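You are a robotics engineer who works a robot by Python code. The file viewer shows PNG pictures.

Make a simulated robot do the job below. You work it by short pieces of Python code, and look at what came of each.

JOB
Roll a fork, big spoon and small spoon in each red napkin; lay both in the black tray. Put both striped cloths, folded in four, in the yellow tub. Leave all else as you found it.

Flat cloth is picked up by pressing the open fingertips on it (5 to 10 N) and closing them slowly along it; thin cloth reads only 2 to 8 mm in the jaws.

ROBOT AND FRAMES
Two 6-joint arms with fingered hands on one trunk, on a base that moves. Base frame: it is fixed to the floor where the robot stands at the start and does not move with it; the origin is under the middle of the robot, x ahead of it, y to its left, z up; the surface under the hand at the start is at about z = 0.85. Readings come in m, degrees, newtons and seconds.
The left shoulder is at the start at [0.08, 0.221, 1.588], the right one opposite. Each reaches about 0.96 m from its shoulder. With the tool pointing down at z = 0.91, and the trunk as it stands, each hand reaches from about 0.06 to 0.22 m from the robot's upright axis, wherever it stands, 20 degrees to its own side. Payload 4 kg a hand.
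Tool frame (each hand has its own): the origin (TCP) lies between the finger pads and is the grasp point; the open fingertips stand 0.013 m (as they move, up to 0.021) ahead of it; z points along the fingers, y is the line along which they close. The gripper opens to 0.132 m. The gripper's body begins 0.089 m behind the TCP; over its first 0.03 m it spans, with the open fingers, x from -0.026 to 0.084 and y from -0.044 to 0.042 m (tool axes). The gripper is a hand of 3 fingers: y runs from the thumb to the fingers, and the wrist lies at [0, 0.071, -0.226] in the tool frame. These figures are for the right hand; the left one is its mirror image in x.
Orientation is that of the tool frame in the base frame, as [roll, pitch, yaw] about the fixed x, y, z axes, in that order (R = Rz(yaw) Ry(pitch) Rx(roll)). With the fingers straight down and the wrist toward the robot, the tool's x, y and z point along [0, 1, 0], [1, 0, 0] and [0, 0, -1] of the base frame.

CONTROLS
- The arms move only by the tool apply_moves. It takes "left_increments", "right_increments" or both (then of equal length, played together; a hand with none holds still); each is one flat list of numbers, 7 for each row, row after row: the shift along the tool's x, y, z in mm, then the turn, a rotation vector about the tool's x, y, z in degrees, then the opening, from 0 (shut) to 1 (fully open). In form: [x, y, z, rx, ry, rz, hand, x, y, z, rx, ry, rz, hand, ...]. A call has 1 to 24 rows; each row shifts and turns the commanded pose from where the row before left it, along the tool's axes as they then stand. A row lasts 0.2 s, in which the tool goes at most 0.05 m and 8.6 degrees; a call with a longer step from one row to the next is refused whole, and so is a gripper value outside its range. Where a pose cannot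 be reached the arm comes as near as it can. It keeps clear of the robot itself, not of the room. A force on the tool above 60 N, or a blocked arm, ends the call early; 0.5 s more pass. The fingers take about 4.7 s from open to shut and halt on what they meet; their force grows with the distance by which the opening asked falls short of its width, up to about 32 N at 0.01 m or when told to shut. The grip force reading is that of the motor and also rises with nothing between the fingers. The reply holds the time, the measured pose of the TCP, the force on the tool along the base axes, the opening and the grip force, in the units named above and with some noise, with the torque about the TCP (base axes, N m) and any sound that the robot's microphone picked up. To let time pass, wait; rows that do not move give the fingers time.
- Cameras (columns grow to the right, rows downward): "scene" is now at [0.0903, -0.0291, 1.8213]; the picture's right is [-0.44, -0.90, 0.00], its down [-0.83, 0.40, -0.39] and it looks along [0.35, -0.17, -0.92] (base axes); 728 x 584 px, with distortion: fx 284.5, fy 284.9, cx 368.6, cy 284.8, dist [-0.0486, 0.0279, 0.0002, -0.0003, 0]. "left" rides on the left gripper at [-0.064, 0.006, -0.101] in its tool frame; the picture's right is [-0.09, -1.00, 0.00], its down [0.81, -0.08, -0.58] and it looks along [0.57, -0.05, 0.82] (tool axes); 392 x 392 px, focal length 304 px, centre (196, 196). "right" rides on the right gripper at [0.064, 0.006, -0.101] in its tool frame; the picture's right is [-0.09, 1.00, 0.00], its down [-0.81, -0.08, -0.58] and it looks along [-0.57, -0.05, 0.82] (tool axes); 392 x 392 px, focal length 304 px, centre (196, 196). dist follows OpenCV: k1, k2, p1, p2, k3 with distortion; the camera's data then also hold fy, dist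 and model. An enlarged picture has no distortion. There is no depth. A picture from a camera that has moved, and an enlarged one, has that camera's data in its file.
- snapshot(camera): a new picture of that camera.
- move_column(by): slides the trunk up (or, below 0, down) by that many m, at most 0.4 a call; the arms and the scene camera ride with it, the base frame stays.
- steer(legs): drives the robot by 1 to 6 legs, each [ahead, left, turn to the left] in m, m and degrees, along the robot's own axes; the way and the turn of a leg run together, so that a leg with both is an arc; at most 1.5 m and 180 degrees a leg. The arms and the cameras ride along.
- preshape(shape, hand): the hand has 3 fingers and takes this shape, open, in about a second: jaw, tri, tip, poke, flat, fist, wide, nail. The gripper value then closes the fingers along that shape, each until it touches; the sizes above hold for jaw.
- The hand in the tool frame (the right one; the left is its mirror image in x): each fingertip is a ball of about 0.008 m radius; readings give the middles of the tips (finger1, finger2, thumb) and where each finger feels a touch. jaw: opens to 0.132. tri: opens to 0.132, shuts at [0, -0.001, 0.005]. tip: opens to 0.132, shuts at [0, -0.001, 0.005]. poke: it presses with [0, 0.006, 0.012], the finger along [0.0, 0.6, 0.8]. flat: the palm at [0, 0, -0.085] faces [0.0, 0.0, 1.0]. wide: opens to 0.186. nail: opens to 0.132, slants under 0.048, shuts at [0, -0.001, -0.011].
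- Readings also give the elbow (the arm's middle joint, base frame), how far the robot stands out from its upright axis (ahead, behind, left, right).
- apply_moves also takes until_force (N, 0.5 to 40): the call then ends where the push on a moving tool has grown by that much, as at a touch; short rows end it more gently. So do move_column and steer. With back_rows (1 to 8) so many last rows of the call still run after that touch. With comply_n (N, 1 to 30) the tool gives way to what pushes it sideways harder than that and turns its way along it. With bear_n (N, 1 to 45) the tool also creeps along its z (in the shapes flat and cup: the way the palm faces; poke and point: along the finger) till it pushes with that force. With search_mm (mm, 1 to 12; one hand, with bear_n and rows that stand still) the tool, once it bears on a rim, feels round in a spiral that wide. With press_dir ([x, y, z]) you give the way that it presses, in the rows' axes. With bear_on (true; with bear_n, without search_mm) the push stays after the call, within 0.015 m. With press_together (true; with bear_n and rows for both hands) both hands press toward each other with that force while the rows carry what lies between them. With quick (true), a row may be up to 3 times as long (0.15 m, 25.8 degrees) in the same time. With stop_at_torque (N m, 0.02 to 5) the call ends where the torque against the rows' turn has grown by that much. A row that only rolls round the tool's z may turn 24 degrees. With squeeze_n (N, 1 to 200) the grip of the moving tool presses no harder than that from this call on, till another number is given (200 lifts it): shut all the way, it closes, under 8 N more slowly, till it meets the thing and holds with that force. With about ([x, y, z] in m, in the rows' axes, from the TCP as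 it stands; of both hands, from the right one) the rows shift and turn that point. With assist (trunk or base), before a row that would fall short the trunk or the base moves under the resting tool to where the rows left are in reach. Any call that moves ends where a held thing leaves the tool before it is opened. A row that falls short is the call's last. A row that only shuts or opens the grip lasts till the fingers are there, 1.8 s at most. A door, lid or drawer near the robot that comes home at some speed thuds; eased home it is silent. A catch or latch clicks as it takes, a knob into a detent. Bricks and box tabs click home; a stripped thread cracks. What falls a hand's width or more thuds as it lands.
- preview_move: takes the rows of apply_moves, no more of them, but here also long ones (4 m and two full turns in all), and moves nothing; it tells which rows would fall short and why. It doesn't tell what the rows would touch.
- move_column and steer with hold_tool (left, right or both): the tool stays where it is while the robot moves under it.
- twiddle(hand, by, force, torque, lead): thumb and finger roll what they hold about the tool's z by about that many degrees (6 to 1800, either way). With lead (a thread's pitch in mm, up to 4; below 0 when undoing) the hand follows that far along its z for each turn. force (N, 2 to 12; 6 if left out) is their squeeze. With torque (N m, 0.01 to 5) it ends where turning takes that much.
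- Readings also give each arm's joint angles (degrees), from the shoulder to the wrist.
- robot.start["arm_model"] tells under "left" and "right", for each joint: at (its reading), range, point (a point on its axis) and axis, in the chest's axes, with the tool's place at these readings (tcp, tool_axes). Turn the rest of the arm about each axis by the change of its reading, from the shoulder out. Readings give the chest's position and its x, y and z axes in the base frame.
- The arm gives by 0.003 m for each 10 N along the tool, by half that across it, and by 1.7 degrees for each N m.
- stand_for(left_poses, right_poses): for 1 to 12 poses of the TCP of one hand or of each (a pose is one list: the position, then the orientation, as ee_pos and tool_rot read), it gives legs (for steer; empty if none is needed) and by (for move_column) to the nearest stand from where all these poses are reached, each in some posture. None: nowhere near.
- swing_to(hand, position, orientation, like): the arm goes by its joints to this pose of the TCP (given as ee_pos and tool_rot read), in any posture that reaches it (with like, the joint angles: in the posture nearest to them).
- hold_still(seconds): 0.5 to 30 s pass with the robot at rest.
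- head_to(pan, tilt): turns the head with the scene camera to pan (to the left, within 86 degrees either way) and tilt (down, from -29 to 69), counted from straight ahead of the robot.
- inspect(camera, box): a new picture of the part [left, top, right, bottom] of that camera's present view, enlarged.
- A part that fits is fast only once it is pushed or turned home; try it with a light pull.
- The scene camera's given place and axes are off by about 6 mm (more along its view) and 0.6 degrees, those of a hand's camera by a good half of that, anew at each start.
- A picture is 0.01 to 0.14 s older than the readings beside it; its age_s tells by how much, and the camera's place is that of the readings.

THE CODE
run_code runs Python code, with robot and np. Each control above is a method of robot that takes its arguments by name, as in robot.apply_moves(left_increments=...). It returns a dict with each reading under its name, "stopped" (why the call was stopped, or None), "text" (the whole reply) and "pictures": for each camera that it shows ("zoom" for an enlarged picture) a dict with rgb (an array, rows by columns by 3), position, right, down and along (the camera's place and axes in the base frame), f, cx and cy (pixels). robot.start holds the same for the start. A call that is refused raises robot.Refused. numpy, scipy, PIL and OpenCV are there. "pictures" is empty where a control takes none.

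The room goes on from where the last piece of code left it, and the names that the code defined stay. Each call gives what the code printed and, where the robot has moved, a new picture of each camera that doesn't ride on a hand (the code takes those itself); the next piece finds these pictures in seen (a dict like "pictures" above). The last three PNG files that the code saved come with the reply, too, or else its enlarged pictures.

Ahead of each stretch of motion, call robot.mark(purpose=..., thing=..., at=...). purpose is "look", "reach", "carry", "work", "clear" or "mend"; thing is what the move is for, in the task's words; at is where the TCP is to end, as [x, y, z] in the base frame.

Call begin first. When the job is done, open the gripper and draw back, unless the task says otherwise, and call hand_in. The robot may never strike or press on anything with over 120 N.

Request:
begin()

```text
The code runs in /workdir/runs/start0.
time_s: 0.0
left_ee_pos: [0.5544, 0.0123, 0.9534]
left_tool_rot: [-180.0, 0.0, 90.0]
left_contact_force: [0.0, 0.0, 0.0]
left_wrist_torque: [0.0, 0.0, 0.0]
left_width: 0.1318
left_grasp_force: 0.0
left_shape: jaw
left_fingertips: [[-0.0117, 0.0742, 0.0058], [0.0119, 0.0735, 0.0045], [-0.0008, -0.075, 0.0042]]
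left_joint angles: [-20.9, 38.9, 0.0, 33.7, 14.2, -110.0, 21.3]
left_elbow: [0.327, 0.126, 1.319]
right_ee_pos: [0.4562, -0.5062, 0.9517]
right_tool_rot: [-180.0, 0.0, 90.0]
right_contact_force: [0.0, 0.0, 0.0]
right_wrist_torque: [0.0, 0.0, 0.0]
right_width: 0.1318
right_grasp_force: 0.1
right_shape: jaw
right_fingertips: [[0.0124, 0.0741, 0.0051], [-0.0114, 0.0743, 0.0049], [-0.0003, -0.0747, 0.0033]]
right_joint angles: [32.6, 25.0, 0.0, 57.2, -22.6, -115.4, -36.3]
right_elbow: [0.242, -0.325, 1.264]
trunk travel left (down, up): [-0.84, 0.0]
robot x, y, heading: [-0.0015, 0.0024, 0.1]
stands out: [0.69, 0.29, 0.31, 0.56]
chest position: [0.0047, -0.0021, 1.5874]
chest axes: [[1.0, 0.0, -0.003], [0.0, 1.0, 0.0013], [0.003, -0.0013, 1.0]]
head pan, tilt: [-25.9, 66.6]
at 0 s; pictures: scene
```

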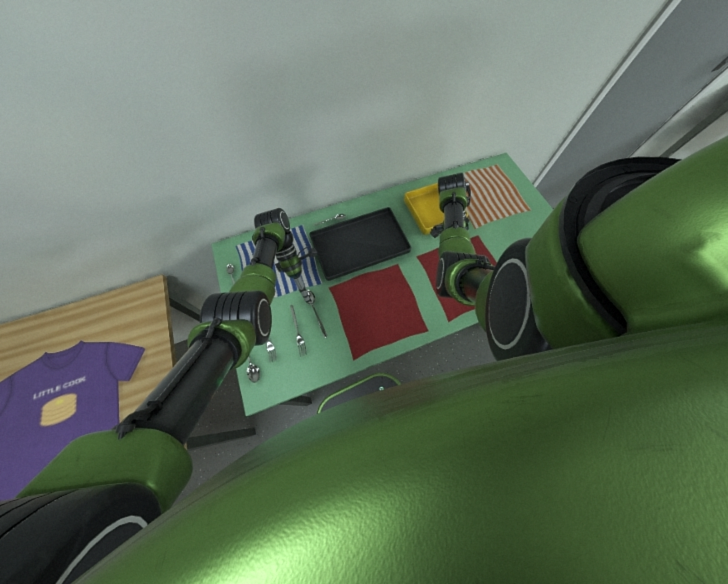

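```python
import json
print(robot.start.keys())
for k,v in robot.start.items():
    if k not in ('pictures','text'): print(k, v)
p=robot.start['pictures']['scene']
print({k:v for k,v in p.items() if k!='rgb'})
r=robot.inspect(camera='scene', box=[200,130,570,430])
print({k:v for k,v in r['pictures']['zoom'].items() if k!='rgb'}, r['pictures']['zoom']['rgb'].shape)
```

```text
dict_keys(['stopped', 'text', 'time_s', 'left_ee_pos', 'left_tool_rot', 'left_contact_force', 'left_wrist_torque', 'left_width', 'left_grasp_force', 'left_shape', 'left_fingertips', 'left_joint angles', 'left_elbow', 'right_ee_pos', 'right_tool_rot', 'right_contact_force', 'right_wrist_torque', 'right_width', 'right_grasp_force', 'right_shape', 'right_fingertips', 'right_joint angles', 'right_elbow', 'trunk travel left (down, up)', 'robot x, y, heading', 'stands out', 'chest position', 'chest axes', 'head pan, tilt', 'pictures', 'arm_model'])
stopped None
time_s 0.0
left_ee_pos [0.5544, 0.0123, 0.9534]
left_tool_rot [-180.0, 0.0, 90.0]
left_contact_force [0.0, 0.0, 0.0]
left_wrist_torque [0.0, 0.0, 0.0]
left_width 0.1318
left_grasp_force 0.0
left_shape jaw
left_fingertips [[-0.0117, 0.0742, 0.0058], [0.0119, 0.0735, 0.0045], [-0.0008, -0.075, 0.0042]]
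left_joint angles [-20.9, 38.9, 0.0, 33.7, 14.2, -110.0, 21.3]
left_elbow [0.327, 0.126, 1.319]
right_ee_pos [0.4562, -0.5062, 0.9517]
right_tool_rot [-180.0, 0.0, 90.0]
right_contact_force [0.0, 0.0, 0.0]
right_wrist_torque [0.0, 0.0, 0.0]
right_width 0.1318
right_grasp_force 0.1
right_shape jaw
right_fingertips [[0.0124, 0.0741, 0.0051], [-0.0114, 0.0743, 0.0049], [-0.0003, -0.0747, 0.0033]]
right_joint angles [32.6, 25.0, 0.0, 57.2, -22.6, -115.4, -36.3]
right_elbow [0.242, -0.325, 1.264]
trunk travel left (down, up) [-0.84, 0.0]
robot x, y, heading [-0.0015, 0.0024, 0.1]
stands out [0.69, 0.29, 0.31, 0.56]
chest position [0.0047, -0.0021, 1.5874]
chest axes [[1.0, 0.0, -0.003], [0.0, 1.0, 0.0013], [0.003, -0.0013, 1.0]]
head pan, tilt [-25.9, 66.6]
arm_model {'left': {'at': [-20.91, 38.88, 0.0, 33.72, 14.15, -109.95, 21.28], 'range': [[-107.0, 107.0], [-66.0, 124.0], [0.0, 0.0], [2.0, 147.0], [-164.0, 164.0], [-115.0, 115.0], [-172.0, 172.0]], 'point': [[0.075, 0.2231, 0.1037], [0.0753, 0.2229, 0.0001], [0.1415, 0.1976, -0.0873], [0.3236, 0.128, -0.2672], [0.4107, 0.0947, -0.3358], [0.6182, 0.0154, -0.4046], [0.5735, 0.0152, -0.4585]], 'axis': [[-0.003, 0.0013, 1.0], [-0.3569, -0.9341, 0.0002], [0.0, 0.0, 0.0], [-0.3569, -0.9341, 0.0002], [-0.8923, 0.341, 0.296], [-0.2785, -0.9316, 0.2337], [0.6385, 0.0022, 0.7696]], 'slides': [False, False, False, False, False, False, False], 'tcp': [0.5488, 0.0148, -0.6306], 'tool_axes': [[-0.0008, 1.0, -0.0022], [1.0, 0.0008, 0.0055], [0.0055, -0.0022, -1.0]]}, 'right': {'at': [32.62, 24.97, 0.0, 57.24, -22.55, -115.44, -36.28], 'range': [[-107.0, 107.0], [-66.0, 124.0], [0.0, 0.0], [2.0, 147.0], [-164.0, 164.0], [-115.0, 115.0], [-172.0, 172.0]], 'point': [[0.075, -0.2186, 0.1043], [0.0753, -0.2187, 0.0007], [0.1156, -0.2445, -0.1012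], [0.2386, -0.323, -0.3226], [0.3257, -0.3788, -0.3747], [0.5199, -0.5031, -0.4055], [0.4752, -0.5032, -0.4594]], 'axis': [[0.003, -0.0013, -1.0], [-0.5391, -0.8423, -0.0005], [0.0, 0.0, 0.0], [-0.5391, -0.8423, -0.0005], [0.8349, -0.5343, -0.1323], [-0.4552, -0.8053, 0.3797], [-0.638, -0.0025, -0.77]], 'slides': [False, False, False, False, False, False, False], 'tcp': [0.4506, -0.5037, -0.6315], 'tool_axes': [[-0.0005, 1.0, -0.0027], [1.0, 0.0006, 0.0062], [0.0062, -0.0027, -1.0]]}}
{'position': array([ 0.0903, -0.0291,  1.8213]), 'right': array([-4.374e-01, -8.993e-01,  1.000e-04]), 'down': array([-0.8264,  0.402 , -0.3943]), 'along': array([ 0.3545, -0.1726, -0.919 ]), 'f': 284.5, 'cx': 368.6, 'cy': 284.8, 'fy': 284.9, 'dist': array([-0.0486,  0.0279,  0.0002, -0.0003,  0.    ]), 'model': 'radial', 'age_s': 0.039}
{'position': array([ 0.0903, -0.0291,  1.8213]), 'right': array([-4.374e-01, -8.993e-01,  1.000e-04]), 'down': array([-0.8264,  0.402 , -0.3943]), 'along': array([ 0.3545, -0.1726, -0.919 ]), 'f': 539.9, 'cx': 331.7, 'cy': 299.9, 'age_s': 0.039} (581, 728, 3)
at 0 s; pictures: 002_zoom.png
```

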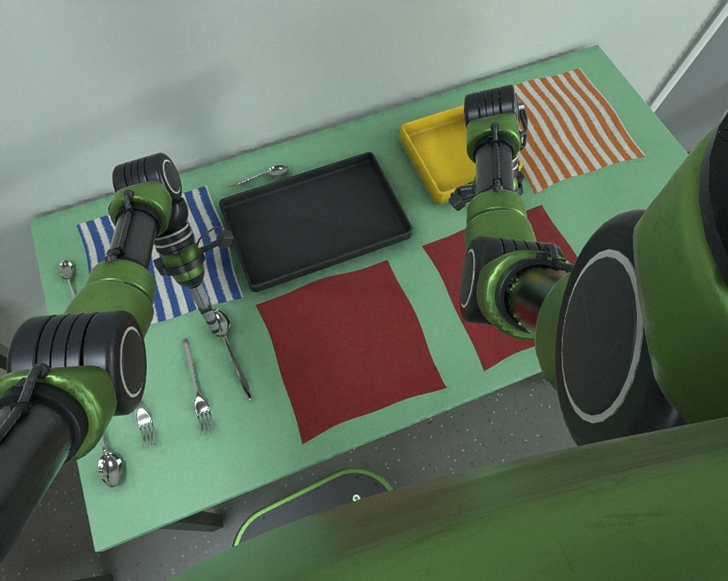

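```python
import cv2, numpy as np
from PIL import Image
from scipy.spatial.transform import Rotation as Rot
np.set_printoptions(precision=4, suppress=True, linewidth=160)
def proj(p, P):
    P=np.asarray(P,float); d=P-p['position']
    z=d@p['along']; x=(d@p['right'])/z; y=(d@p['down'])/z
    if 'dist' in p and p.get('dist') is not None:
        k1,k2,p1,p2,k3=p['dist']; r2=x*x+y*y; rad=1+k1*r2+k2*r2*r2+k3*r2**3
        x,y=x*rad+2*p1*x*y+p2*(r2+2*x*x), y*rad+p1*(r2+2*y*y)+2*p2*x*y
    u=p['f']*x+p['cx']; v=p.get('fy',p['f'])*y+p['cy']
    u=np.where(z>0.01,u,-1e4)
    return np.stack([u,v],-1)
def ray(p,u,v):
    x=(u-p['cx'])/p['f']; y=(v-p['cy'])/p.get('fy',p['f'])
    if 'dist' in p and p.get('dist') is not None:
        q=cv2.undistortPoints(np.array([[[x,y]]],float),np.eye(3),np.array(p['dist'],float))[0,0]; x,y=q
    return p['along']+x*p['right']+y*p['down']
def hit(p,u,v,z):
    d=ray(p,u,v); t=(z-p['position'][2])/d[2]; return p['position']+t*d
def ortho(p,x0,x1,y0,y1,z,res=0.001,grid=0.05,name=None):
    # picture: up = +x, left = +y
    xs=np.arange(x1,x0,-res); ys=np.arange(y1,y0,-res)
    X,Y=np.meshgrid(xs,ys,indexing='ij')
    uv=proj(p,np.stack([X,Y,np.full_like(X,z)],-1)).astype(np.float32)
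    im=cv2.remap(np.ascontiguousarray(p['rgb']),uv[...,0],uv[...,1],cv2.INTER_CUBIC)
    if grid:
        ov=im.copy()
        for gx in np.arange(np.ceil(x0/grid)*grid,x1,grid):
            r=int(round((x1-gx)/res)); cv2.line(ov,(0,r),(im.shape[1],r),(255,255,255),1)
        for gy in np.arange(np.ceil(y0/grid)*grid,y1,grid):
            c=int(round((y1-gy)/res)); cv2.line(ov,(c,0),(c,im.shape[0]),(255,255,255),1)
        im=cv2.addWeighted(ov,0.25,im,0.75,0)
        for gx in np.arange(np.ceil(x0/grid)*grid,x1,grid):
            r=int(round((x1-gx)/res)); cv2.putText(im,'%.2f'%gx,(2,r-2),cv2.FONT_HERSHEY_SIMPLEX,0.38,(255,255,0),1,cv2.LINE_AA)
        for gy in np.arange(np.ceil(y0/grid)*grid,y1,grid):
            c=int(round((y1-gy)/res)); cv2.putText(im,'%.2f'%gy,(c+2,11),cv2.FONT_HERSHEY_SIMPLEX,0.38,(255,255,0),1,cv2.LINE_AA)
    if name: Image.fromarray(im).save(name)
    return im
def save(p,name,scale=1):
    im=p['rgb'] if isinstance(p,dict) else p
    if scale!=1: im=cv2.resize(im,None,fx=scale,fy=scale,interpolation=cv2.INTER_CUBIC)
    Image.fromarray(im).save(name)
Z0=r['pictures']['zoom']
ortho(Z0,0.15,0.85,-0.85,0.45,0.85,res=0.001,name='o.png')
L0=robot.snapshot(camera='left')['pictures']['left']
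R0=robot.snapshot(camera='right')['pictures']['right']
save(L0,'l.png',2); save(R0,'r.png',2)
print({k:v for k,v in L0.items() if k!='rgb'})
print({k:v for k,v in R0.items() if k!='rgb'})
```

```text
{'position': array([ 0.56  , -0.0514,  1.0543]), 'right': array([-0.9955, -0.0944, -0.0005]), 'down': array([-0.0775,  0.8136,  0.5762]), 'along': array([-0.0539,  0.5737, -0.8173]), 'f': 304.0, 'cx': 196.0, 'cy': 196.0, 'age_s': 0.033}
{'position': array([ 0.4624, -0.4413,  1.0533]), 'right': array([ 0.9958, -0.0916,  0.0009]), 'down': array([-0.0754, -0.8152,  0.5743]), 'along': array([-0.0518, -0.5719, -0.8186]), 'f': 304.0, 'cx': 196.0, 'cy': 196.0, 'age_s': 0.032}
at 0 s; pictures: o.png, l.png, r.png
```

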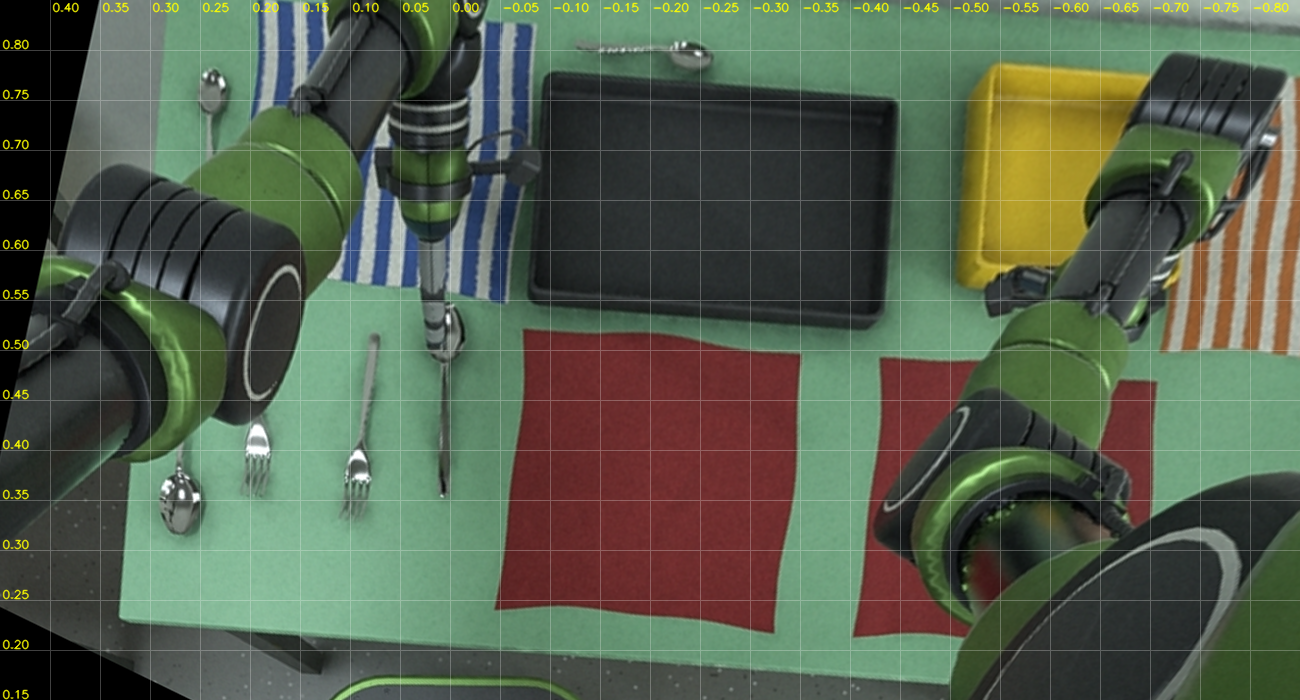

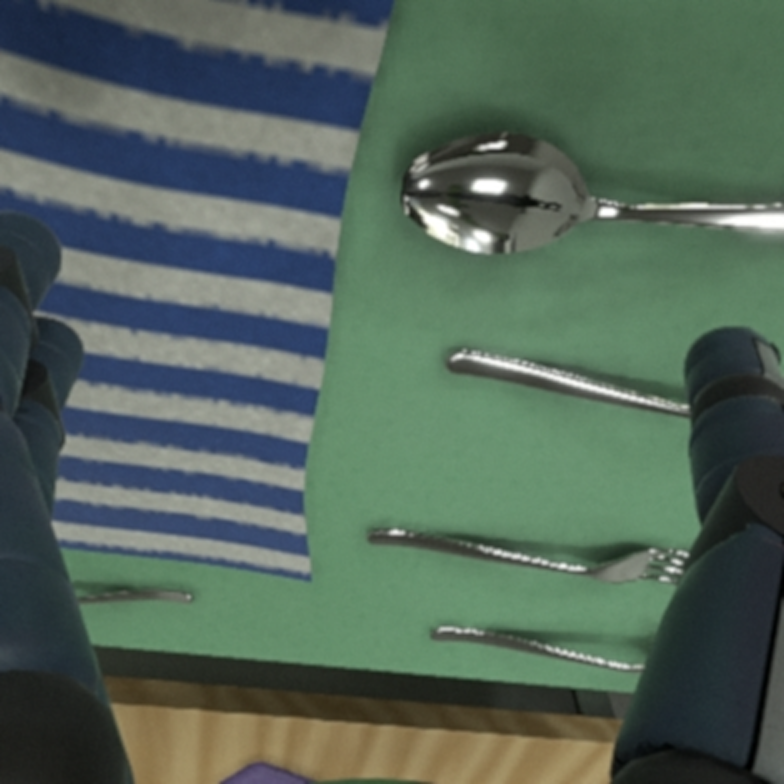

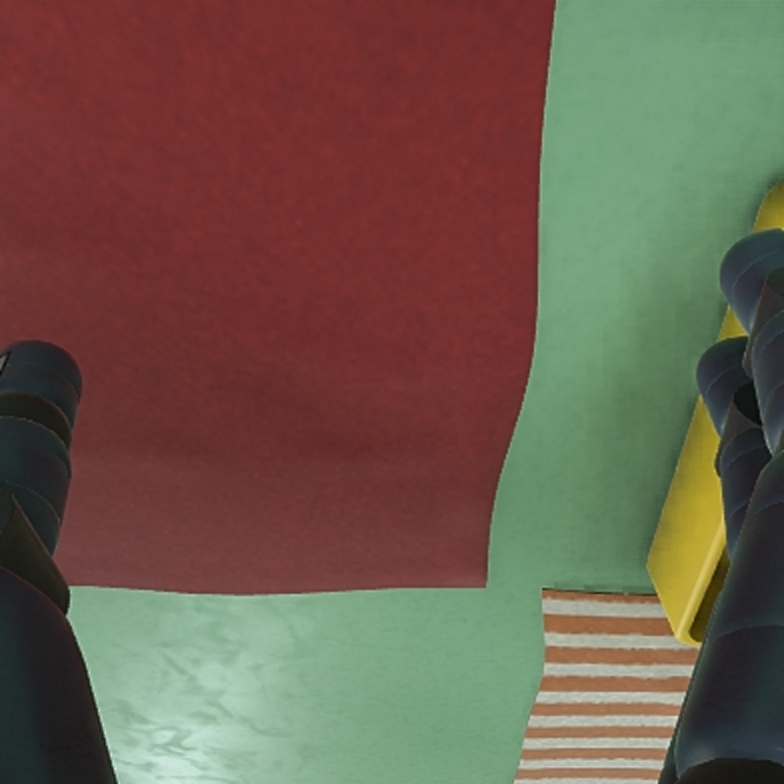

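```python
Za=robot.inspect(camera='scene', box=[205,225,365,415])['pictures']['zoom']
Zb=robot.inspect(camera='scene', box=[295,190,455,370])['pictures']['zoom']
Zc=robot.inspect(camera='scene', box=[390,140,570,330])['pictures']['zoom']
save(Za,'a.png');save(Zb,'b.png');save(Zc,'c.png')
```

```text
at 0 s; pictures: a.png, b.png, c.png
```

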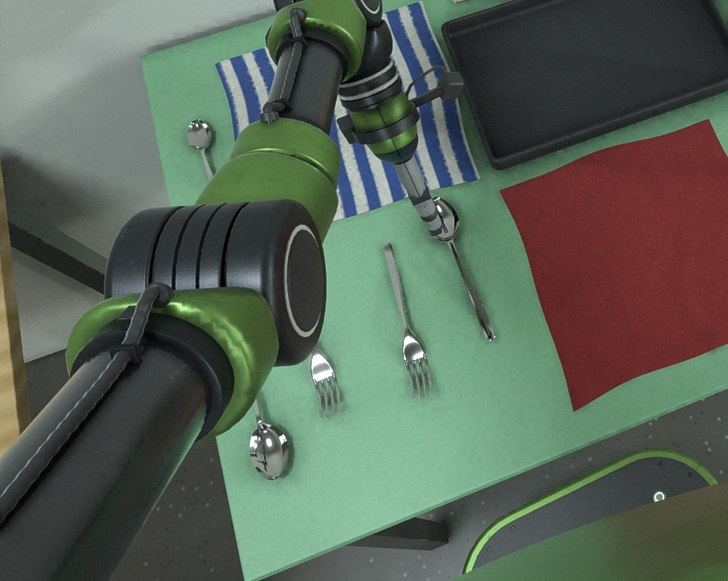

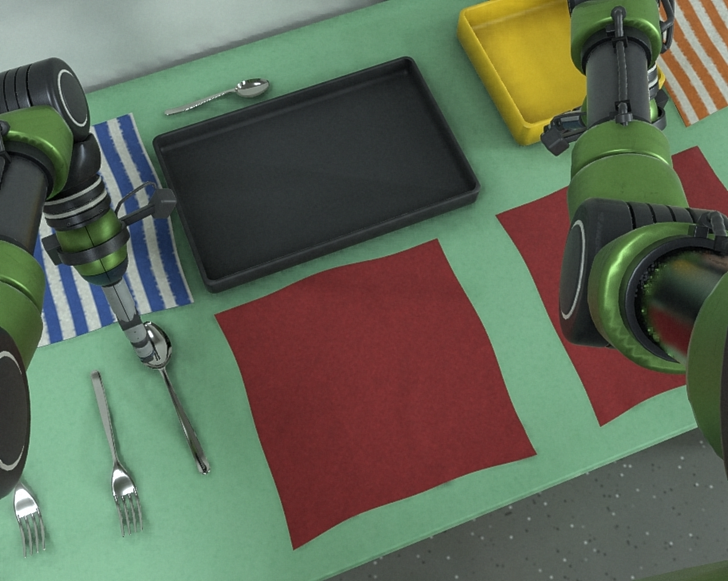

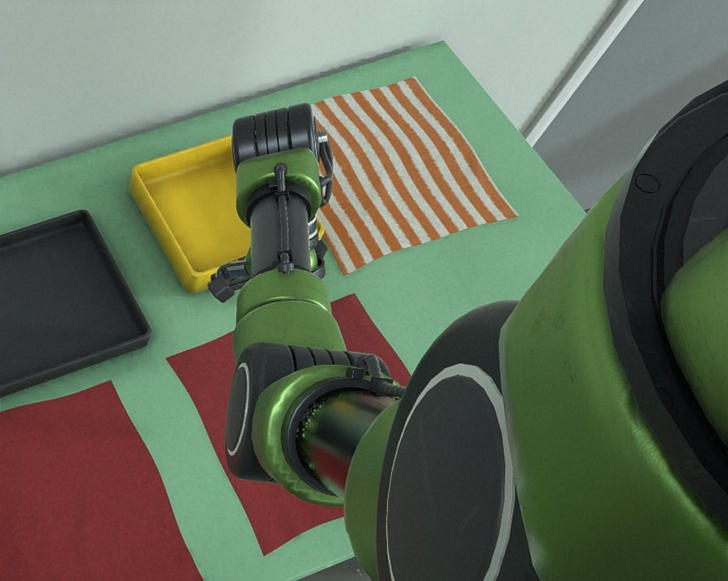

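```python
ortho(L0,0.3,0.8,-0.1,0.4,0.85,res=0.0006,name='l.png')
ortho(Za,0.3,0.8,-0.1,0.4,0.85,res=0.0006,name='a.png')
ortho(Z0,0.1,0.9,-1.15,-0.35,0.85,res=0.001,name='c.png')
```

```text
at 0 s; pictures: l.png, a.png, c.png
```

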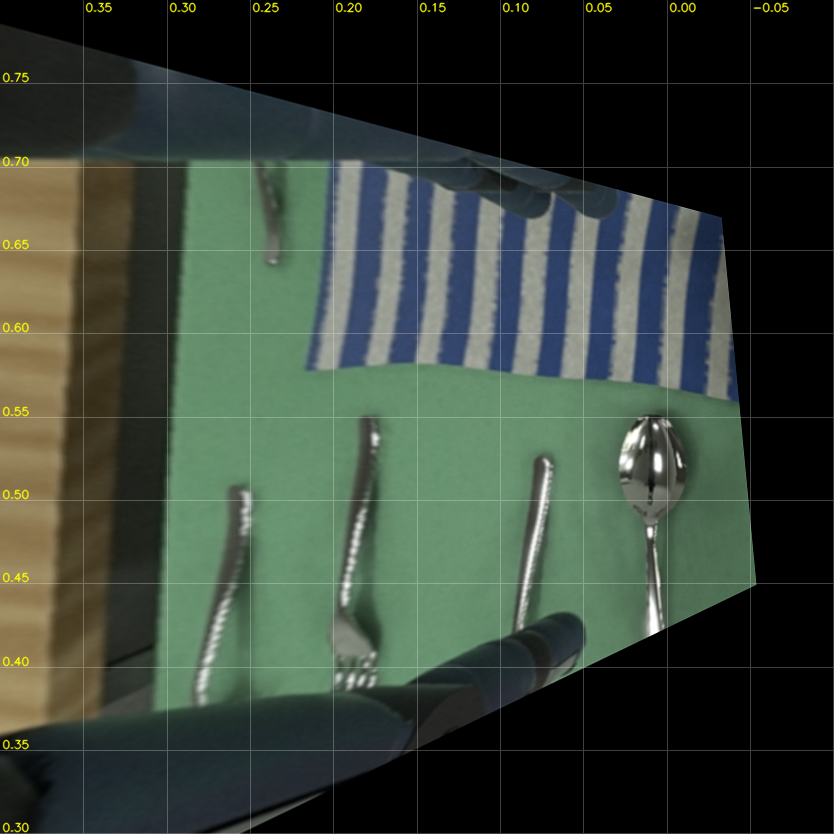

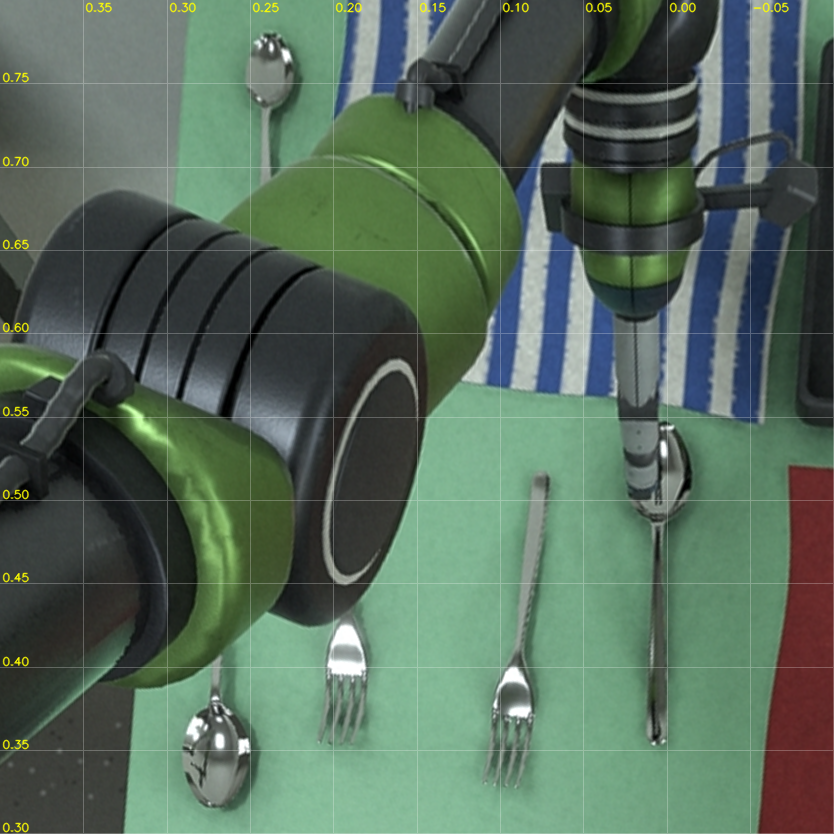

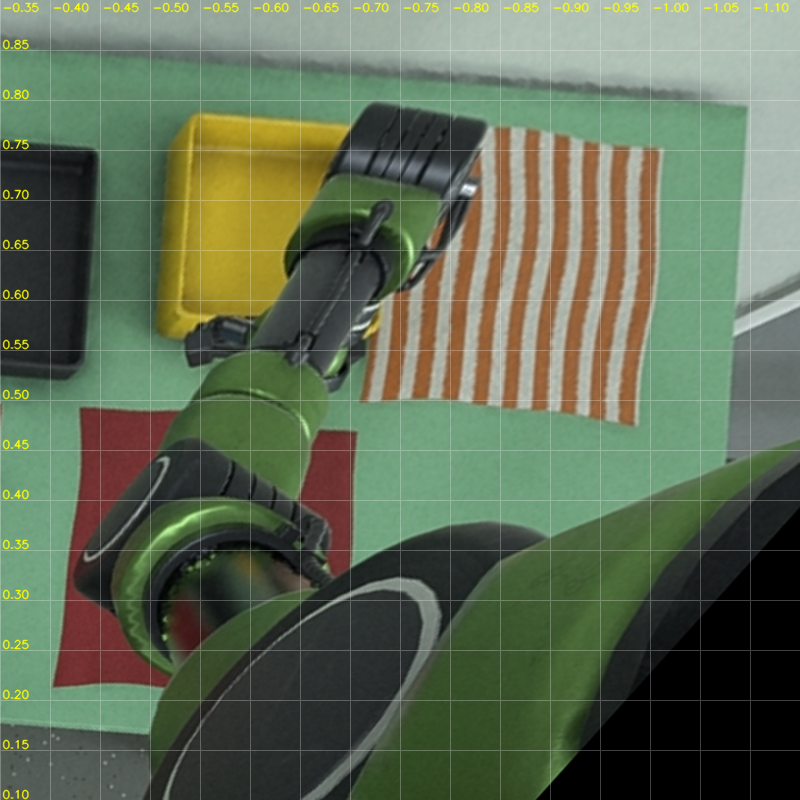

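```python
from scipy.optimize import least_squares
AM=robot.start['arm_model']
IDX=[0,1,3,4,5,6]
def fk(hand,q,full=False):
    m=AM[hand]; R=np.eye(3); t=np.zeros(3); pts=[]
    for j in range(7):
        a=np.array(m['axis'][j],float); p=np.array(m['point'][j],float)
        pts.append(R@p+t)
        if j==2: continue
        Rj=Rot.from_rotvec(a/np.linalg.norm(a)*np.radians(q[j]-m['at'][j])).as_matrix()
        t=R@(p-Rj@p)+t; R=R@Rj
    P=R@np.array(m['tcp'])+t; T=R@np.array(m['tool_axes']).T
    return (P,T,np.array(pts)) if full else (P,T)
def Rtool(yaw,tilt=0,side=0):
    # fingers down, yaw about base z; tilt>0: fingers point toward tool +y; side about tool y
    return (Rot.from_euler('z',yaw,degrees=True)*Rot.from_euler('x',180,degrees=True)*Rot.from_euler('x',-tilt,degrees=True)*Rot.from_euler('y',side,degrees=True)).as_matrix()
def ik(hand,P,T,stand,q0=None):
    # stand: (x,y,heading,chest z)
    Rb=Rot.from_euler('z',stand[2],degrees=True).as_matrix()
    c=np.array([stand[0],stand[1],stand[3]])+Rb@np.array([0.006,-0.003,0])
    Pl=Rb.T@(np.array(P)-c); Tl=Rb.T@T
    m=AM[hand]; lo=np.array([m['range'][j][0] for j in IDX])-0.5; hi=np.array([m['range'][j][1] for j in IDX])+0.5
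    q0=np.array(m['at'] if q0 is None else q0,float)
    def f(x):
        q=np.zeros(7); q[IDX]=x; p,t=fk(hand,q)
        return np.r_[(p-Pl)*1000,np.degrees(Rot.from_matrix(t@Tl.T).as_rotvec())*3]
    s=least_squares(f,np.clip(q0[IDX],lo+1e-3,hi-1e-3),bounds=(lo,hi),max_nfev=60)
    q=np.zeros(7); q[IDX]=s.x
    return q,np.linalg.norm(s.fun)
print(Rtool(90,30))
import time
t0=time.time()
poses=[('left',(0.45,0.007,0.86),180),('left',(0.42,0.265,0.86),175),('left',(0.71,0.238,0.86),180),('left',(0.80,-0.19,0.86),85),('right',(0.80,-0.19,0.86),85),
('left',(0.42,-0.2,0.87),85),('left',(0.39,-0.56,0.87),85),('left',(0.51,-0.10,0.86),85),('right',(0.49,-0.32,0.86),85),('left',(0.25,-0.08,0.86),85),('right',(0.23,-0.30,0.86),85),
('left',(0.48,-0.46,0.86),85),('right',(0.46,-0.68,0.86),85),('left',(0.22,-0.44,0.86),85),('right',(0.20,-0.65,0.86),85),('right',(0.68,-0.255,0.88),85),('right',(0.62,-0.255,1.0),85),('left',(0.42,-0.1,1.0),85)]
for cz in (1.45,1.35,1.27):
    print('chest',cz)
    for h,P,y in poses:
        q,e=ik(h,P,Rtool(y),(-0.03,-0.36,-4.5,cz))
        print(h,P,y,np.round(q[IDX]),round(e,1))
print(time.time()-t0)
```

```text
[[ 0.     0.866  0.5  ]
 [ 1.    -0.    -0.   ]
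 [ 0.     0.5   -0.866]]
chest 1.45
left (0.45, 0.007, 0.86) 180 [  35.    9.   87.   37. -114.   70.] 0.0
left (0.42, 0.265, 0.86) 175 [  58.   41.   38.   21. -113.   34.] 0.0
left (0.71, 0.238, 0.86) 180 [ 39.  56.  12.  32. -72.  43.] 93.0
left (0.8, -0.19, 0.86) 85 [  1.  57.  12.  -1. -85.  -1.] 99.7
right (0.8, -0.19, 0.86) 85 [-30.  58.  12.  20. -67.  23.] 177.1
left (0.42, -0.2, 0.87) 85 [  -3.   50.    2.    2. -115.    3.] 98.7
left (0.39, -0.56, 0.87) 85 [ -42.   33.   54.   28. -115.   48.] 0.0
left (0.51, -0.1, 0.86) 85 [   9.   55.    2.   -6. -110.   -9.] 52.5
right (0.49, -0.32, 0.86) 85 [ -31.   37.   45.   22. -115.   35.] 0.0
left (0.25, -0.08, 0.86) 85 [  19.   38.    2.  -13. -115.  -20.] 168.9
right (0.23, -0.3, 0.86) 85 [ -52.   -1.   99.   35. -115.   64.] 13.6
left (0.48, -0.46, 0.86) 85 [ -29.   37.   44.   20. -115.   32.] 10.2
right (0.46, -0.68, 0.86) 85 [   7.   10.   82.   -5. -115.   -9.] 59.4
left (0.22, -0.44, 0.86) 85 [ -50.   -5.  102.   33. -115.   61.] 19.6
right (0.2, -0.65, 0.86) 85 [  14.  -31.  123.   -9. -115.  -17.] 47.2
right (0.68, -0.255, 0.88) 85 [-29.  58.  12.  19. -84.  25.] 85.4
right (0.62, -0.255, 1.0) 85 [ -31.   67.   12.   21. -106.   32.] 27.2
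left (0.42, -0.1, 1.0) 85 [  13.   57.    2.   -9. -115.  -23.] 180.1
chest 1.35
left (0.45, 0.007, 0.86) 180 [  34.    6.  106.   41. -115.   82.] 35.6
left (0.42, 0.265, 0.86) 175 [  58.   66.    2.   20. -112.   32.] 36.3
left (0.71, 0.238, 0.86) 180 [ 40.  64.  12.  32. -84.  49.] 66.4
left (0.8, -0.19, 0.86) 85 [  1.  65.  12.  -1. -97.  -1.] 74.7
right (0.8, -0.19, 0.86) 85 [-30.  65.  12.  20. -76.  25.] 149.3
left (0.42, -0.2, 0.87) 85 [  -4.   55.    2.    2. -115.    6.] 160.6
left (0.39, -0.56, 0.87) 85 [ -42.   65.    2.   27. -112.   42.] 53.2
left (0.51, -0.1, 0.86) 85 [  10.   61.    2.   -7. -115.  -12.] 94.9
right (0.49, -0.32, 0.86) 85 [ -32.   27.   74.   28. -115.   48.] 66.6
left (0.25, -0.08, 0.86) 85 [  27.   43.    2.  -16. -115.  -43.] 237.7
right (0.23, -0.3, 0.86) 85 [ -53.   -6.  119.   38. -115.   75.] 51.5
left (0.48, -0.46, 0.86) 85 [ -29.   65.    2.   19. -115.   29.] 48.5
right (0.46, -0.68, 0.86) 85 [   7.    1.  107.   -6. -115.  -11.] 105.4
left (0.22, -0.44, 0.86) 85 [ -52.   54.    2.   31. -115.   58.] 162.2
right (0.2, -0.65, 0.86) 85 [  17.  -40.  142.  -10. -115.  -22.] 79.1
right (0.68, -0.255, 0.88) 85 [-29.  66.  12.  19. -97.  28.] 61.9
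right (0.62, -0.255, 1.0) 85 [ -31.   76.   10.   22. -115.   36.] 13.6
left (0.42, -0.1, 1.0) 85 [  16.   65.    2.  -13. -115.  -44.] 244.7
chest 1.27
left (0.45, 0.007, 0.86) 180 [  33.   65.    2.   36. -115.   73.] 148.1
left (0.42, 0.265, 0.86) 175 [  57.   71.    2.   22. -115.   38.] 59.9
left (0.71, 0.238, 0.86) 180 [ 40.  70.  12.  32. -92.  53.] 52.0
left (0.8, -0.19, 0.86) 85 [   1.   71.   12.   -1. -107.   -2.] 61.1
right (0.8, -0.19, 0.86) 85 [-30.  71.  12.  20. -84.  27.] 134.2
left (0.42, -0.2, 0.87) 85 [  -5.   60.    2.    4. -115.   13.] 216.1
left (0.39, -0.56, 0.87) 85 [ -43.   71.    2.   28. -115.   50.] 75.3
left (0.51, -0.1, 0.86) 85 [  11.   66.    2.   -8. -115.  -19.] 143.6
right (0.49, -0.32, 0.86) 85 [ -31.   21.   94.   33. -115.   56.] 101.4
left (0.25, -0.08, 0.86) 85 [  33.   47.    2.  -19. -115.  -64.] 294.2
right (0.23, -0.3, 0.86) 85 [ -53.   -7.  131.   42. -115.   82.] 79.8
left (0.48, -0.46, 0.86) 85 [ -30.   70.    2.   21. -115.   37.] 79.7
right (0.46, -0.68, 0.86) 85 [   7.   -3.  121.   -7. -115.  -12.] 137.0
left (0.22, -0.44, 0.86) 85 [ -55.   60.    2.   32. -115.   73.] 202.8
right (0.2, -0.65, 0.86) 85 [  20.  -41.  147.  -11. -115.  -26.] 110.8
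right (0.68, -0.255, 0.88) 85 [ -29.   72.   12.   20. -106.   31.] 49.3
right (0.62, -0.255, 1.0) 85 [ -31.   86.    2.   23. -115.   38.] 16.4
left (0.42, -0.1, 1.0) 85 [  18.   72.    2.  -17. -115.  -61.] 289.2
0.9019322395324707
at 0 s; pictures: none, as the robot has not moved
```

```python
def ik_all(hand,P,T,stand,tol=1.5):
    sols=[]
    sg=1 if hand=='left' else -1
    for q4 in (-140,-70,0,70,140):
      for q5 in (-60,60):
        for q6 in (-120,0,120):
            q,e=ik(hand,P,T,stand,[0,20,0,70,q4,q5,q6])
            if e<tol and not any(np.abs(q-s).max()<3 for s in sols): sols.append(q)
    return sols
t0=time.time()
for cz in (1.587,1.40):
  for x in (0.28,0.5,0.75):
    for yaw in (90,135,180,-135,-90,-45,0,45):
        s=ik_all('left',(x,0.12,0.87),Rtool(yaw),(0,0,0,cz))
        print(cz,x,yaw,[np.round(q[IDX]).astype(int).tolist() for q in s])
print(time.time()-t0)
```

```text
1.587 0.28 90 [[-20, -12, 88, 14, -114, 22]]
1.587 0.28 135 [[-11, -16, 92, -147, 99, -125], [-11, -16, 92, 33, -99, 55]]
1.587 0.28 180 [[-8, -24, 97, -138, 72, -95], [-8, -24, 97, 42, -72, 85]]
1.587 0.28 -135 [[-19, -30, 101, -152, 37, -44], [-18, -30, 101, 28, -37, 136]]
1.587 0.28 -90 [[-38, -29, 100, -35, -44, -122], [-38, -29, 100, 145, 44, 58]]
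1.587 0.28 -45 [[-45, -22, 96, -41, -78, -79], [-45, -22, 96, 139, 78, 101]]
1.587 0.28 0 [[-41, -15, 91, -30, -103, -49], [-41, -15, 91, 150, 103, 131]]
1.587 0.28 45 [[-31, -11, 88, -10, -115, -15]]
1.587 0.5 90 [[-11, 26, 39, 8, -105, 11]]
1.587 0.5 135 [[-6, 20, 51, -150, 97, -132], [-6, 20, 51, 30, -97, 48]]
1.587 0.5 180 [[-4, 10, 65, -139, 76, -97], [-4, 9, 65, 41, -76, 83]]
1.587 0.5 -135 [[-8, 1, 75, -148, 47, -53], [-8, 1, 75, 32, -47, 127]]
1.587 0.5 -90 [[-16, 0, 76, -16, -39, -155], [-16, 0, 76, 164, 39, 25]]
1.587 0.5 -45 [[-22, 6, 70, -41, -64, -98], [-22, 6, 70, 139, 64, 82]]
1.587 0.5 0 [[-22, 16, 56, -37, -90, -62], [-22, 16, 56, 143, 90, 118]]
1.587 0.5 45 [[-18, 24, 43, -18, -103, -26], [-18, 24, 43, 162, 103, 154]]
1.587 0.75 90 []
1.587 0.75 135 []
1.587 0.75 180 []
1.587 0.75 -135 []
1.587 0.75 -90 []
1.587 0.75 -45 []
1.587 0.75 0 []
1.587 0.75 45 []
1.4 0.28 90 []
1.4 0.28 135 []
1.4 0.28 180 [[-8, -28, 132, -140, 95, -75], [-8, -28, 132, 40, -95, 105]]
1.4 0.28 -135 [[-19, -36, 136, -162, 64, -29], [-19, -36, 136, 18, -64, 151]]
1.4 0.28 -90 [[-38, -35, 135, -25, -69, -140], [-38, -35, 135, 155, 69, 40]]
1.4 0.28 -45 [[-45, -26, 130, -41, -101, -99], [-45, -26, 130, 139, 101, 81]]
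1.4 0.28 0 []
1.4 0.28 45 []
1.4 0.5 90 []
1.4 0.5 135 []
1.4 0.5 180 [[-4, 7, 100, -139, 100, -76], [-4, 7, 100, 41, -100, 104]]
1.4 0.5 -135 [[-8, -1, 109, -156, 76, -36], [-8, -1, 109, 24, -76, 144]]
1.4 0.5 -90 [[-16, -2, 110, -11, -70, -164]]
1.4 0.5 -45 [[-22, 3, 104, -36, -90, -119], [-22, 3, 104, 144, 90, 61]]
1.4 0.5 0 []
1.4 0.5 45 []
1.4 0.75 90 []
1.4 0.75 135 []
1.4 0.75 180 []
1.4 0.75 -135 [[-5, 42, 45, -151, 58, -49], [-5, 42, 45, 29, -58, 131]]
1.4 0.75 -90 [[-9, 39, 52, -8, -51, -168]]
1.4 0.75 -45 [[-14, 47, 36, -37, -65, -111], [-14, 47, 36, 143, 65, 69]]
1.4 0.75 0 []
1.4 0.75 45 []
22.43589496612549
at 0 s; pictures: none, as the robot has not moved
```

```python
from scipy.interpolate import PchipInterpolator
ST={'r':robot.start}
YAW={'left':90.0,'right':90.0}
OPEN={'left':1.0,'right':1.0}
def upd(r):
    if 'left_ee_pos' in r: ST['r']=r
    return r
def curR(h): return Rot.from_euler('xyz',ST['r'][h+'_tool_rot'],degrees=True).as_matrix()
def cur(h):
    R=curR(h); M=R@np.diag([1,-1,-1])   # = Rz(yaw) Rx(-tilt) Ry(-side)
    yaw,a,b=Rot.from_matrix(M).as_euler('ZXY',degrees=True)
    yaw+=360*round((YAW[h]-yaw)/360); YAW[h]=yaw
    return np.r_[ST['r'][h+'_ee_pos'],yaw,-a,-b,OPEN[h]]
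def W(p,yaw=None,o=None,tilt=0,side=0):
    return np.array([p[0],p[1],p[2],np.nan if yaw is None else yaw,tilt,side,np.nan if o is None else o],float)
def fill(h,wps,start=None):
    out=[cur(h) if start is None else np.array(start,float)]
    for w in wps:
        w=np.array(w,float); m=np.isnan(w); w[m]=out[-1][m]; out.append(w)
    return np.array(out)
def segcost(A,v,wv):
    c=[]
    for a,b in zip(A[:-1],A[1:]):
        ang=np.degrees(Rot.from_matrix(Rtool(*a[3:6]).T@Rtool(*b[3:6])).magnitude()); ang=max(ang,abs(a[3]-b[3]))
        c.append(max(np.linalg.norm(b[:3]-a[:3])/v,ang/wv,0.3))
    return np.array(c)
def sample(A,c,n,ease=0.5):
    s=np.r_[0,np.cumsum(c)]; s/=s[-1]
    t=np.arange(0,n+1)/n; t=t-ease*np.sin(2*np.pi*t)/(2*np.pi)
    if len(A)==2: return A[0]+np.outer(t,A[1]-A[0])
    return PchipInterpolator(s,A,axis=0)(t)
def torows(S):
    rows=[]
    for a,b in zip(S[:-1],S[1:]):
        Ra=Rtool(*a[3:6]); Rb=Rtool(*b[3:6])
        rows.append(np.r_[Ra.T@(b[:3]-a[:3])*1000,np.degrees(Rot.from_matrix(Ra.T@Rb).as_rotvec()),np.clip(b[6],0,1)])
    return np.array(rows)
def plan(left=None,right=None,v=0.04,wv=7.5,ease=0.35,n=None):
    As={h:fill(h,w) for h,w in (('left',left),('right',right)) if w is not None}
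    cs={h:segcost(A,v,wv) for h,A in As.items()}
    if len(cs)==2 and len(cs['left'])==len(cs['right']):
        m=np.maximum(cs['left'],cs['right']); cs={'left':m,'right':m}
    n=n or max(1,int(np.ceil(max(c.sum() for c in cs.values()))))
    while True:
        Ss={h:sample(As[h],cs[h],n,ease) for h in As}; rows={h:torows(S) for h,S in Ss.items()}
        if all(np.linalg.norm(r[:,:3],axis=1).max()<49.5 and np.linalg.norm(r[:,3:6],axis=1).max()<8.5 for r in rows.values()): break
        n+=1
    return Ss,rows
def show(r=None,hands=('left','right')):
    r=r or ST['r']
    print('t',r['time_s'],'stopped:',r['stopped'],'| base',r['robot x, y, heading'],'chest z',r['chest position'][2])
    for h in hands:
        print(' ',h,np.round(cur(h)[:3],4),np.round(cur(h)[3:6],1),'w',r[h+'_width'],'g',r[h+'_grasp_force'],'F',r[h+'_contact_force'],'q',r[h+'_joint angles'])
def rawmove(rows,**kw):
    n=len(next(iter(rows.values())))
    k=int(np.ceil(n/24)); b=np.linspace(0,n,k+1).round().astype(int)
    for i,j in zip(b[:-1],b[1:]):
        args={h+'_increments':[round(float(x),4) for x in np.array(r)[i:j].ravel()] for h,r in rows.items()}
        r=upd(robot.apply_moves(**args,**kw))
        for h,rr in rows.items():
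            OPEN[h]=float(np.array(rr)[j-1,6]); YAW[h]-=float(np.array(rr)[i:j,5].sum()); cur(h)
        if r['stopped']: print('STOP:',r['stopped']); break
    return r
def go(left=None,right=None,v=0.04,wv=7.5,ease=0.35,n=None,**kw):
    Ss,rows=plan(left,right,v,wv,ease,n)
    return rawmove(rows,**kw)
def prev(left=None,right=None,**kw):
    Ss,rows=plan(left,right,**kw)
    n=len(next(iter(Ss.values())))-1
    if n>24:
        idx=np.linspace(0,n,25).round().astype(int); rows={h:torows(S[idx]) for h,S in Ss.items()}
    r=robot.preview_move(**{h+'_increments':[round(float(x),4) for x in rr.ravel()] for h,rr in rows.items()})
    print(n,'rows:',r['text']); return r
def stand():
    r=ST['r']; b=r['robot x, y, heading']; return (b[0],b[1],b[2],r['chest position'][2])
def track(h,S,st=None,q0=None,verbose=True,step=1):
    q=np.array(ST['r'][h+'_joint angles'] if q0 is None else q0,float); st=st or stand(); worst=0; Q=[]
    for s in S[::step]:
        q,e=ik(h,s[:3],Rtool(*s[3:6]),st,q); worst=max(worst,e); Q.append(q)
        if verbose: print(np.round(s[:6],3),np.round(q[IDX]),round(e,1))
    return worst,np.array(Q)
print(cur('left'),cur('right'))
for x in (0.30,0.26,0.22):
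    prev(left=[W((0.45,0.1,0.95),0),W((x,0.1,0.9),-90),W((x,0.1,0.862),-90)],right=[W((0.45,-0.3,0.95),180),W((x,-0.1,0.9),270),W((x,-0.1,0.862),270)])
p=robot.start['pictures']['scene']
for u,v in ((200,487),(260,440),(320,412),(400,383),(480,362)):
    print(u,v,hit(p,u,v,1.6),hit(p,u,v,0.85))
```

```text
[ 0.5544  0.0123  0.9534 90.     -0.     -0.      1.    ] [ 0.4562 -0.5062  0.9517 90.     -0.     -0.      1.    ]
38 rows: left hand would fall short: row 3, 4, 5, 6, 7, 8, 9, 10, 11, 12, 13, 14, 15, 16, 17 (row 3: joint 5 at its end (1 is at the shoulder); short by 0.006 m and 3.0 degrees; another posture of the arm reaches the last pose; with assist the robot looks for a place from which the rows are in reach)
left fingertips at the last pose, as now bent (base frame): [[0.224, 0.113, 0.858], [0.224, 0.089, 0.858], [0.373, 0.101, 0.859]]
right fingertips at the last pose, as now bent (base frame): [[0.225, -0.112, 0.858], [0.225, -0.088, 0.858], [0.374, -0.099, 0.859]]
38 rows: left hand would fall short: row 3, 4, 5, 6, 7, 8, 9, 10, 11, 12, 13, 14, 15, 16 (row 3: joint 5 at its end (1 is at the shoulder); short by 0.004 m and 2.0 degrees; another posture of the arm reaches the last pose; with assist the robot looks for a place from which the rows are in reach)
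left fingertips at the last pose, as now bent (base frame): [[0.184, 0.113, 0.858], [0.184, 0.089, 0.858], [0.333, 0.101, 0.859]]
right fingertips at the last pose, as now bent (base frame): [[0.185, -0.112, 0.857], [0.185, -0.088, 0.857], [0.334, -0.099, 0.859]]
38 rows: left hand would fall short: row 4, 5, 6, 7, 8, 9, 10, 11, 12, 13, 14, 15, 16, 17 (row 4: joint 5 at its end (1 is at the shoulder); short by 0.007 m and 4.0 degrees; another posture of the arm reaches the last pose; with assist the robot looks for a place from which the rows are in reach)
left fingertips at the last pose, as now bent (base frame): [[0.144, 0.113, 0.858], [0.144, 0.089, 0.858], [0.293, 0.101, 0.859]]
right fingertips at the last pose, as now bent (base frame): [[0.145, -0.111, 0.857], [0.145, -0.087, 0.857], [0.294, -0.099, 0.859]]
200 487 [0.094  0.0926 1.6   ] [0.1067 0.505  0.85  ]
260 440 [0.1033 0.0485 1.6   ] [0.1473 0.3113 0.85  ]
320 412 [0.1019 0.0039 1.6   ] [0.1412 0.1158 0.85  ]
400 383 [ 0.0944 -0.057   1.6   ] [ 0.1082 -0.1516  0.85  ]
480 362 [ 0.0807 -0.1193  1.6   ] [ 0.0481 -0.4248  0.85  ]
at 0 s; pictures: scene
```

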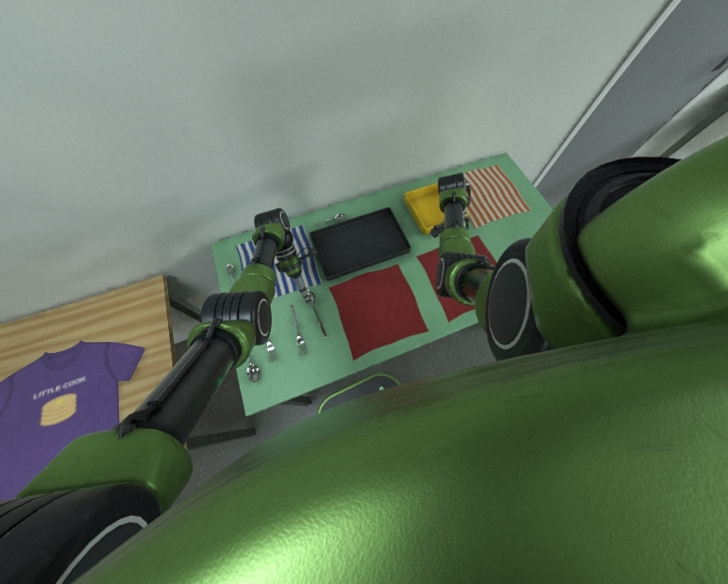

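```python
qL=[0,20,0,70,-30,-70,-110]; qR=[0,20,0,70,30,-70,110]
poses=[('spA','left',(0.47,0.007,0.86),0),('spA up','left',(0.47,0.0,0.92),-10),('fkA','left',(0.41,0.088,0.86),-7),('fkB','left',(0.44,0.19,0.86),-5),('spB','left',(0.40,0.268,0.86),-5),('ssA','left',(0.72,0.24,0.86),0),
('ssB','left',(0.80,-0.20,0.86),-95),('ssB','right',(0.80,-0.20,0.86),265),
('N1','left',(0.42,-0.2,0.87),-95),('N1','right',(0.42,-0.2,0.87),265),('N2','left',(0.39,-0.56,0.87),-95),('far','left',(0.51,-0.12,0.86),-95),('far','right',(0.49,-0.30,0.86),265),('near','left',(0.25,-0.10,0.86),-95),('near','right',(0.23,-0.28,0.86),265),
('tray','right',(0.68,-0.255,0.87),265),('tray','left',(0.68,-0.255,0.87),-95),('up','left',(0.42,-0.12,1.05),-95)]
for st in ((0.02,-0.17,-5,1.47),(0.02,-0.17,-5,1.40),(0.04,-0.17,-5,1.35)):
    print(st)
    for nm,h,P,y in poses:
        q,e=ik(h,P,Rtool(y),st,qL if h=='left' else qR)
        print('  ',nm,h,P,y,np.round(q[IDX]),round(e,1))
```

```text
(0.02, -0.17, -5, 1.47)
   spA left (0.47, 0.007, 0.86) 0 [ -12.   -3.   97.  -40. -105.  -80.] 0.0
   spA up left (0.47, 0.0, 0.92) -10 [ -13.   -4.  108.  -42. -107.  -94.] 0.0
   fkA left (0.41, 0.088, 0.86) -7 [  0. -15. 109. -40. -92. -94.] 0.0
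   fkB left (0.44, 0.19, 0.86) -5 [  19.   -9.  104.  -38.  -82. -108.] 0.0
   spB left (0.4, 0.268, 0.86) -5 [  35.  -10.  105.  -34.  -73. -121.] 0.0
   ssA left (0.72, 0.24, 0.86) 0 [ 17.  52.  12. -45. -63. -81.] 1.8
   ssB left (0.8, -0.2, 0.86) -95 [ -16.   52.   12.  -26.  -22. -143.] 28.1
   ssB right (0.8, -0.2, 0.86) 265 [-18.  56.   2.  20.  -7. 172.] 64.3
   N1 left (0.42, -0.2, 0.87) -95 [ -41.   -8.  105.  -27.  -67. -135.] 0.0
   N1 right (0.42, -0.2, 0.87) 265 [-20. -15. 106.  22. -44. 172.] 98.2
   N2 left (0.39, -0.56, 0.87) -95 [-66.  53.  12. -45. -55. -90.] 7.1
   far left (0.51, -0.12, 0.86) -95 [ -21.   -4.   99.  -16.  -58. -155.] 0.0
   far right (0.49, -0.3, 0.86) 265 [-10.  -7. 100.  14. -50. 172.] 59.5
   near left (0.25, -0.1, 0.86) -95 [ -62.  -36.  123.  -37.  -69. -110.] 0.0
   near right (0.23, -0.28, 0.86) 265 [-11. -47. 123.  23. -35. 172.] 71.6
   tray right (0.68, -0.255, 0.87) 265 [-14.  27.  58.  14. -43. 172.] 61.6
   tray left (0.68, -0.255, 0.87) -95 [ -26.   33.   50.  -22.  -48. -145.] 0.0
   up left (0.42, -0.12, 1.05) -95 [ -29.   -8.  136.  -18.  -92. -157.] 0.0
(0.02, -0.17, -5, 1.4)
   spA left (0.47, 0.007, 0.86) 0 [ -12.   -2.  108.  -42. -113.  -88.] 0.0
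   spA up left (0.47, 0.0, 0.92) -10 [ -13.   -1.  118.  -45. -115. -102.] 0.0
   fkA left (0.41, 0.088, 0.86) -7 [   0.  -15.  121.  -41. -101. -102.] 0.0
   fkB left (0.44, 0.19, 0.86) -5 [  19.   -8.  115.  -38.  -91. -115.] 0.0
   spB left (0.4, 0.268, 0.86) -5 [  35.   -9.  116.  -32.  -82. -128.] 0.0
   ssA left (0.72, 0.24, 0.86) 0 [ 17.  41.  46. -40. -80. -97.] 0.0
   ssB left (0.8, -0.2, 0.86) -95 [ -16.   58.   12.  -19.  -32. -151.] 3.0
   ssB right (0.8, -0.2, 0.86) 265 [-17.  62.   2.  19. -18. 172.] 56.4
   N1 left (0.42, -0.2, 0.87) -95 [ -41.   -7.  115.  -25.  -77. -141.] 0.0
   N1 right (0.42, -0.2, 0.87) 265 [-20. -16. 118.  20. -55. 172.] 105.8
   N2 left (0.39, -0.56, 0.87) -95 [ -67.   44.   41.  -38.  -72. -106.] 0.0
   far left (0.51, -0.12, 0.86) -95 [ -21.   -3.  110.  -14.  -69. -158.] 0.0
   far right (0.49, -0.3, 0.86) 265 [-10.  -7. 111.  12. -62. 172.] 64.9
   near left (0.25, -0.1, 0.86) -95 [ -62.  -37.  135.  -35.  -78. -117.] 0.0
   near right (0.23, -0.28, 0.86) 265 [ -8. -51. 136.  22. -44. 172.] 74.3
   tray right (0.68, -0.255, 0.87) 265 [-14.  25.  72.  11. -56. 172.] 67.8
   tray left (0.68, -0.255, 0.87) -95 [ -26.   31.   65.  -19.  -60. -150.] 0.0
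   up left (0.42, -0.12, 1.05) -95 [ -29.    0.  142.  -19. -106. -162.] 0.0
(0.04, -0.17, -5, 1.35)
   spA left (0.47, 0.007, 0.86) 0 [ -12.   -5.  120.  -44. -115.  -94.] 14.0
   spA up left (0.47, 0.0, 0.92) -10 [ -14.   -4.  129.  -46. -115. -108.] 20.2
   fkA left (0.41, 0.088, 0.86) -7 [  -0.  -16.  130.  -42. -107. -108.] 0.0
   fkB left (0.44, 0.19, 0.86) -5 [  20.   -9.  124.  -38.  -97. -121.] 0.0
   spB left (0.4, 0.268, 0.86) -5 [  37.  -10.  125.  -31.  -89. -134.] 0.0
   ssA left (0.72, 0.24, 0.86) 0 [  17.   36.   63.  -39.  -89. -105.] 0.0
   ssB left (0.8, -0.2, 0.86) -95 [ -17.   45.   47.  -13.  -54. -159.] 0.0
   ssB right (0.8, -0.2, 0.86) 265 [-17.  66.   2.  17. -29. 172.] 60.6
   N1 left (0.42, -0.2, 0.87) -95 [ -43.   -7.  124.  -26.  -86. -142.] 0.0
   N1 right (0.42, -0.2, 0.87) 265 [-20. -18. 127.  19. -61. 172.] 113.0
   N2 left (0.39, -0.56, 0.87) -95 [ -68.   42.   55.  -37.  -81. -111.] 0.0
   far left (0.51, -0.12, 0.86) -95 [ -22.   -4.  119.  -15.  -78. -159.] 0.0
   far right (0.49, -0.3, 0.86) 265 [-11.  -8. 121.  11. -70. 172.] 69.4
   near left (0.25, -0.1, 0.86) -95 [ -69.  -38.  143.  -37.  -89. -116.] 0.0
   near right (0.23, -0.28, 0.86) 265 [ -5. -57. 146.  23. -48. 172.] 75.5
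   tray right (0.68, -0.255, 0.87) 265 [-15.  23.  85.   8. -66. 172.] 72.7
   tray left (0.68, -0.255, 0.87) -95 [ -27.   28.   77.  -18.  -70. -152.] 0.0
   up left (0.42, -0.12, 1.05) -95 [ -32.    6.  147.  -23. -115. -165.] 7.0
at 0 s; pictures: none, as the robot has not moved
```

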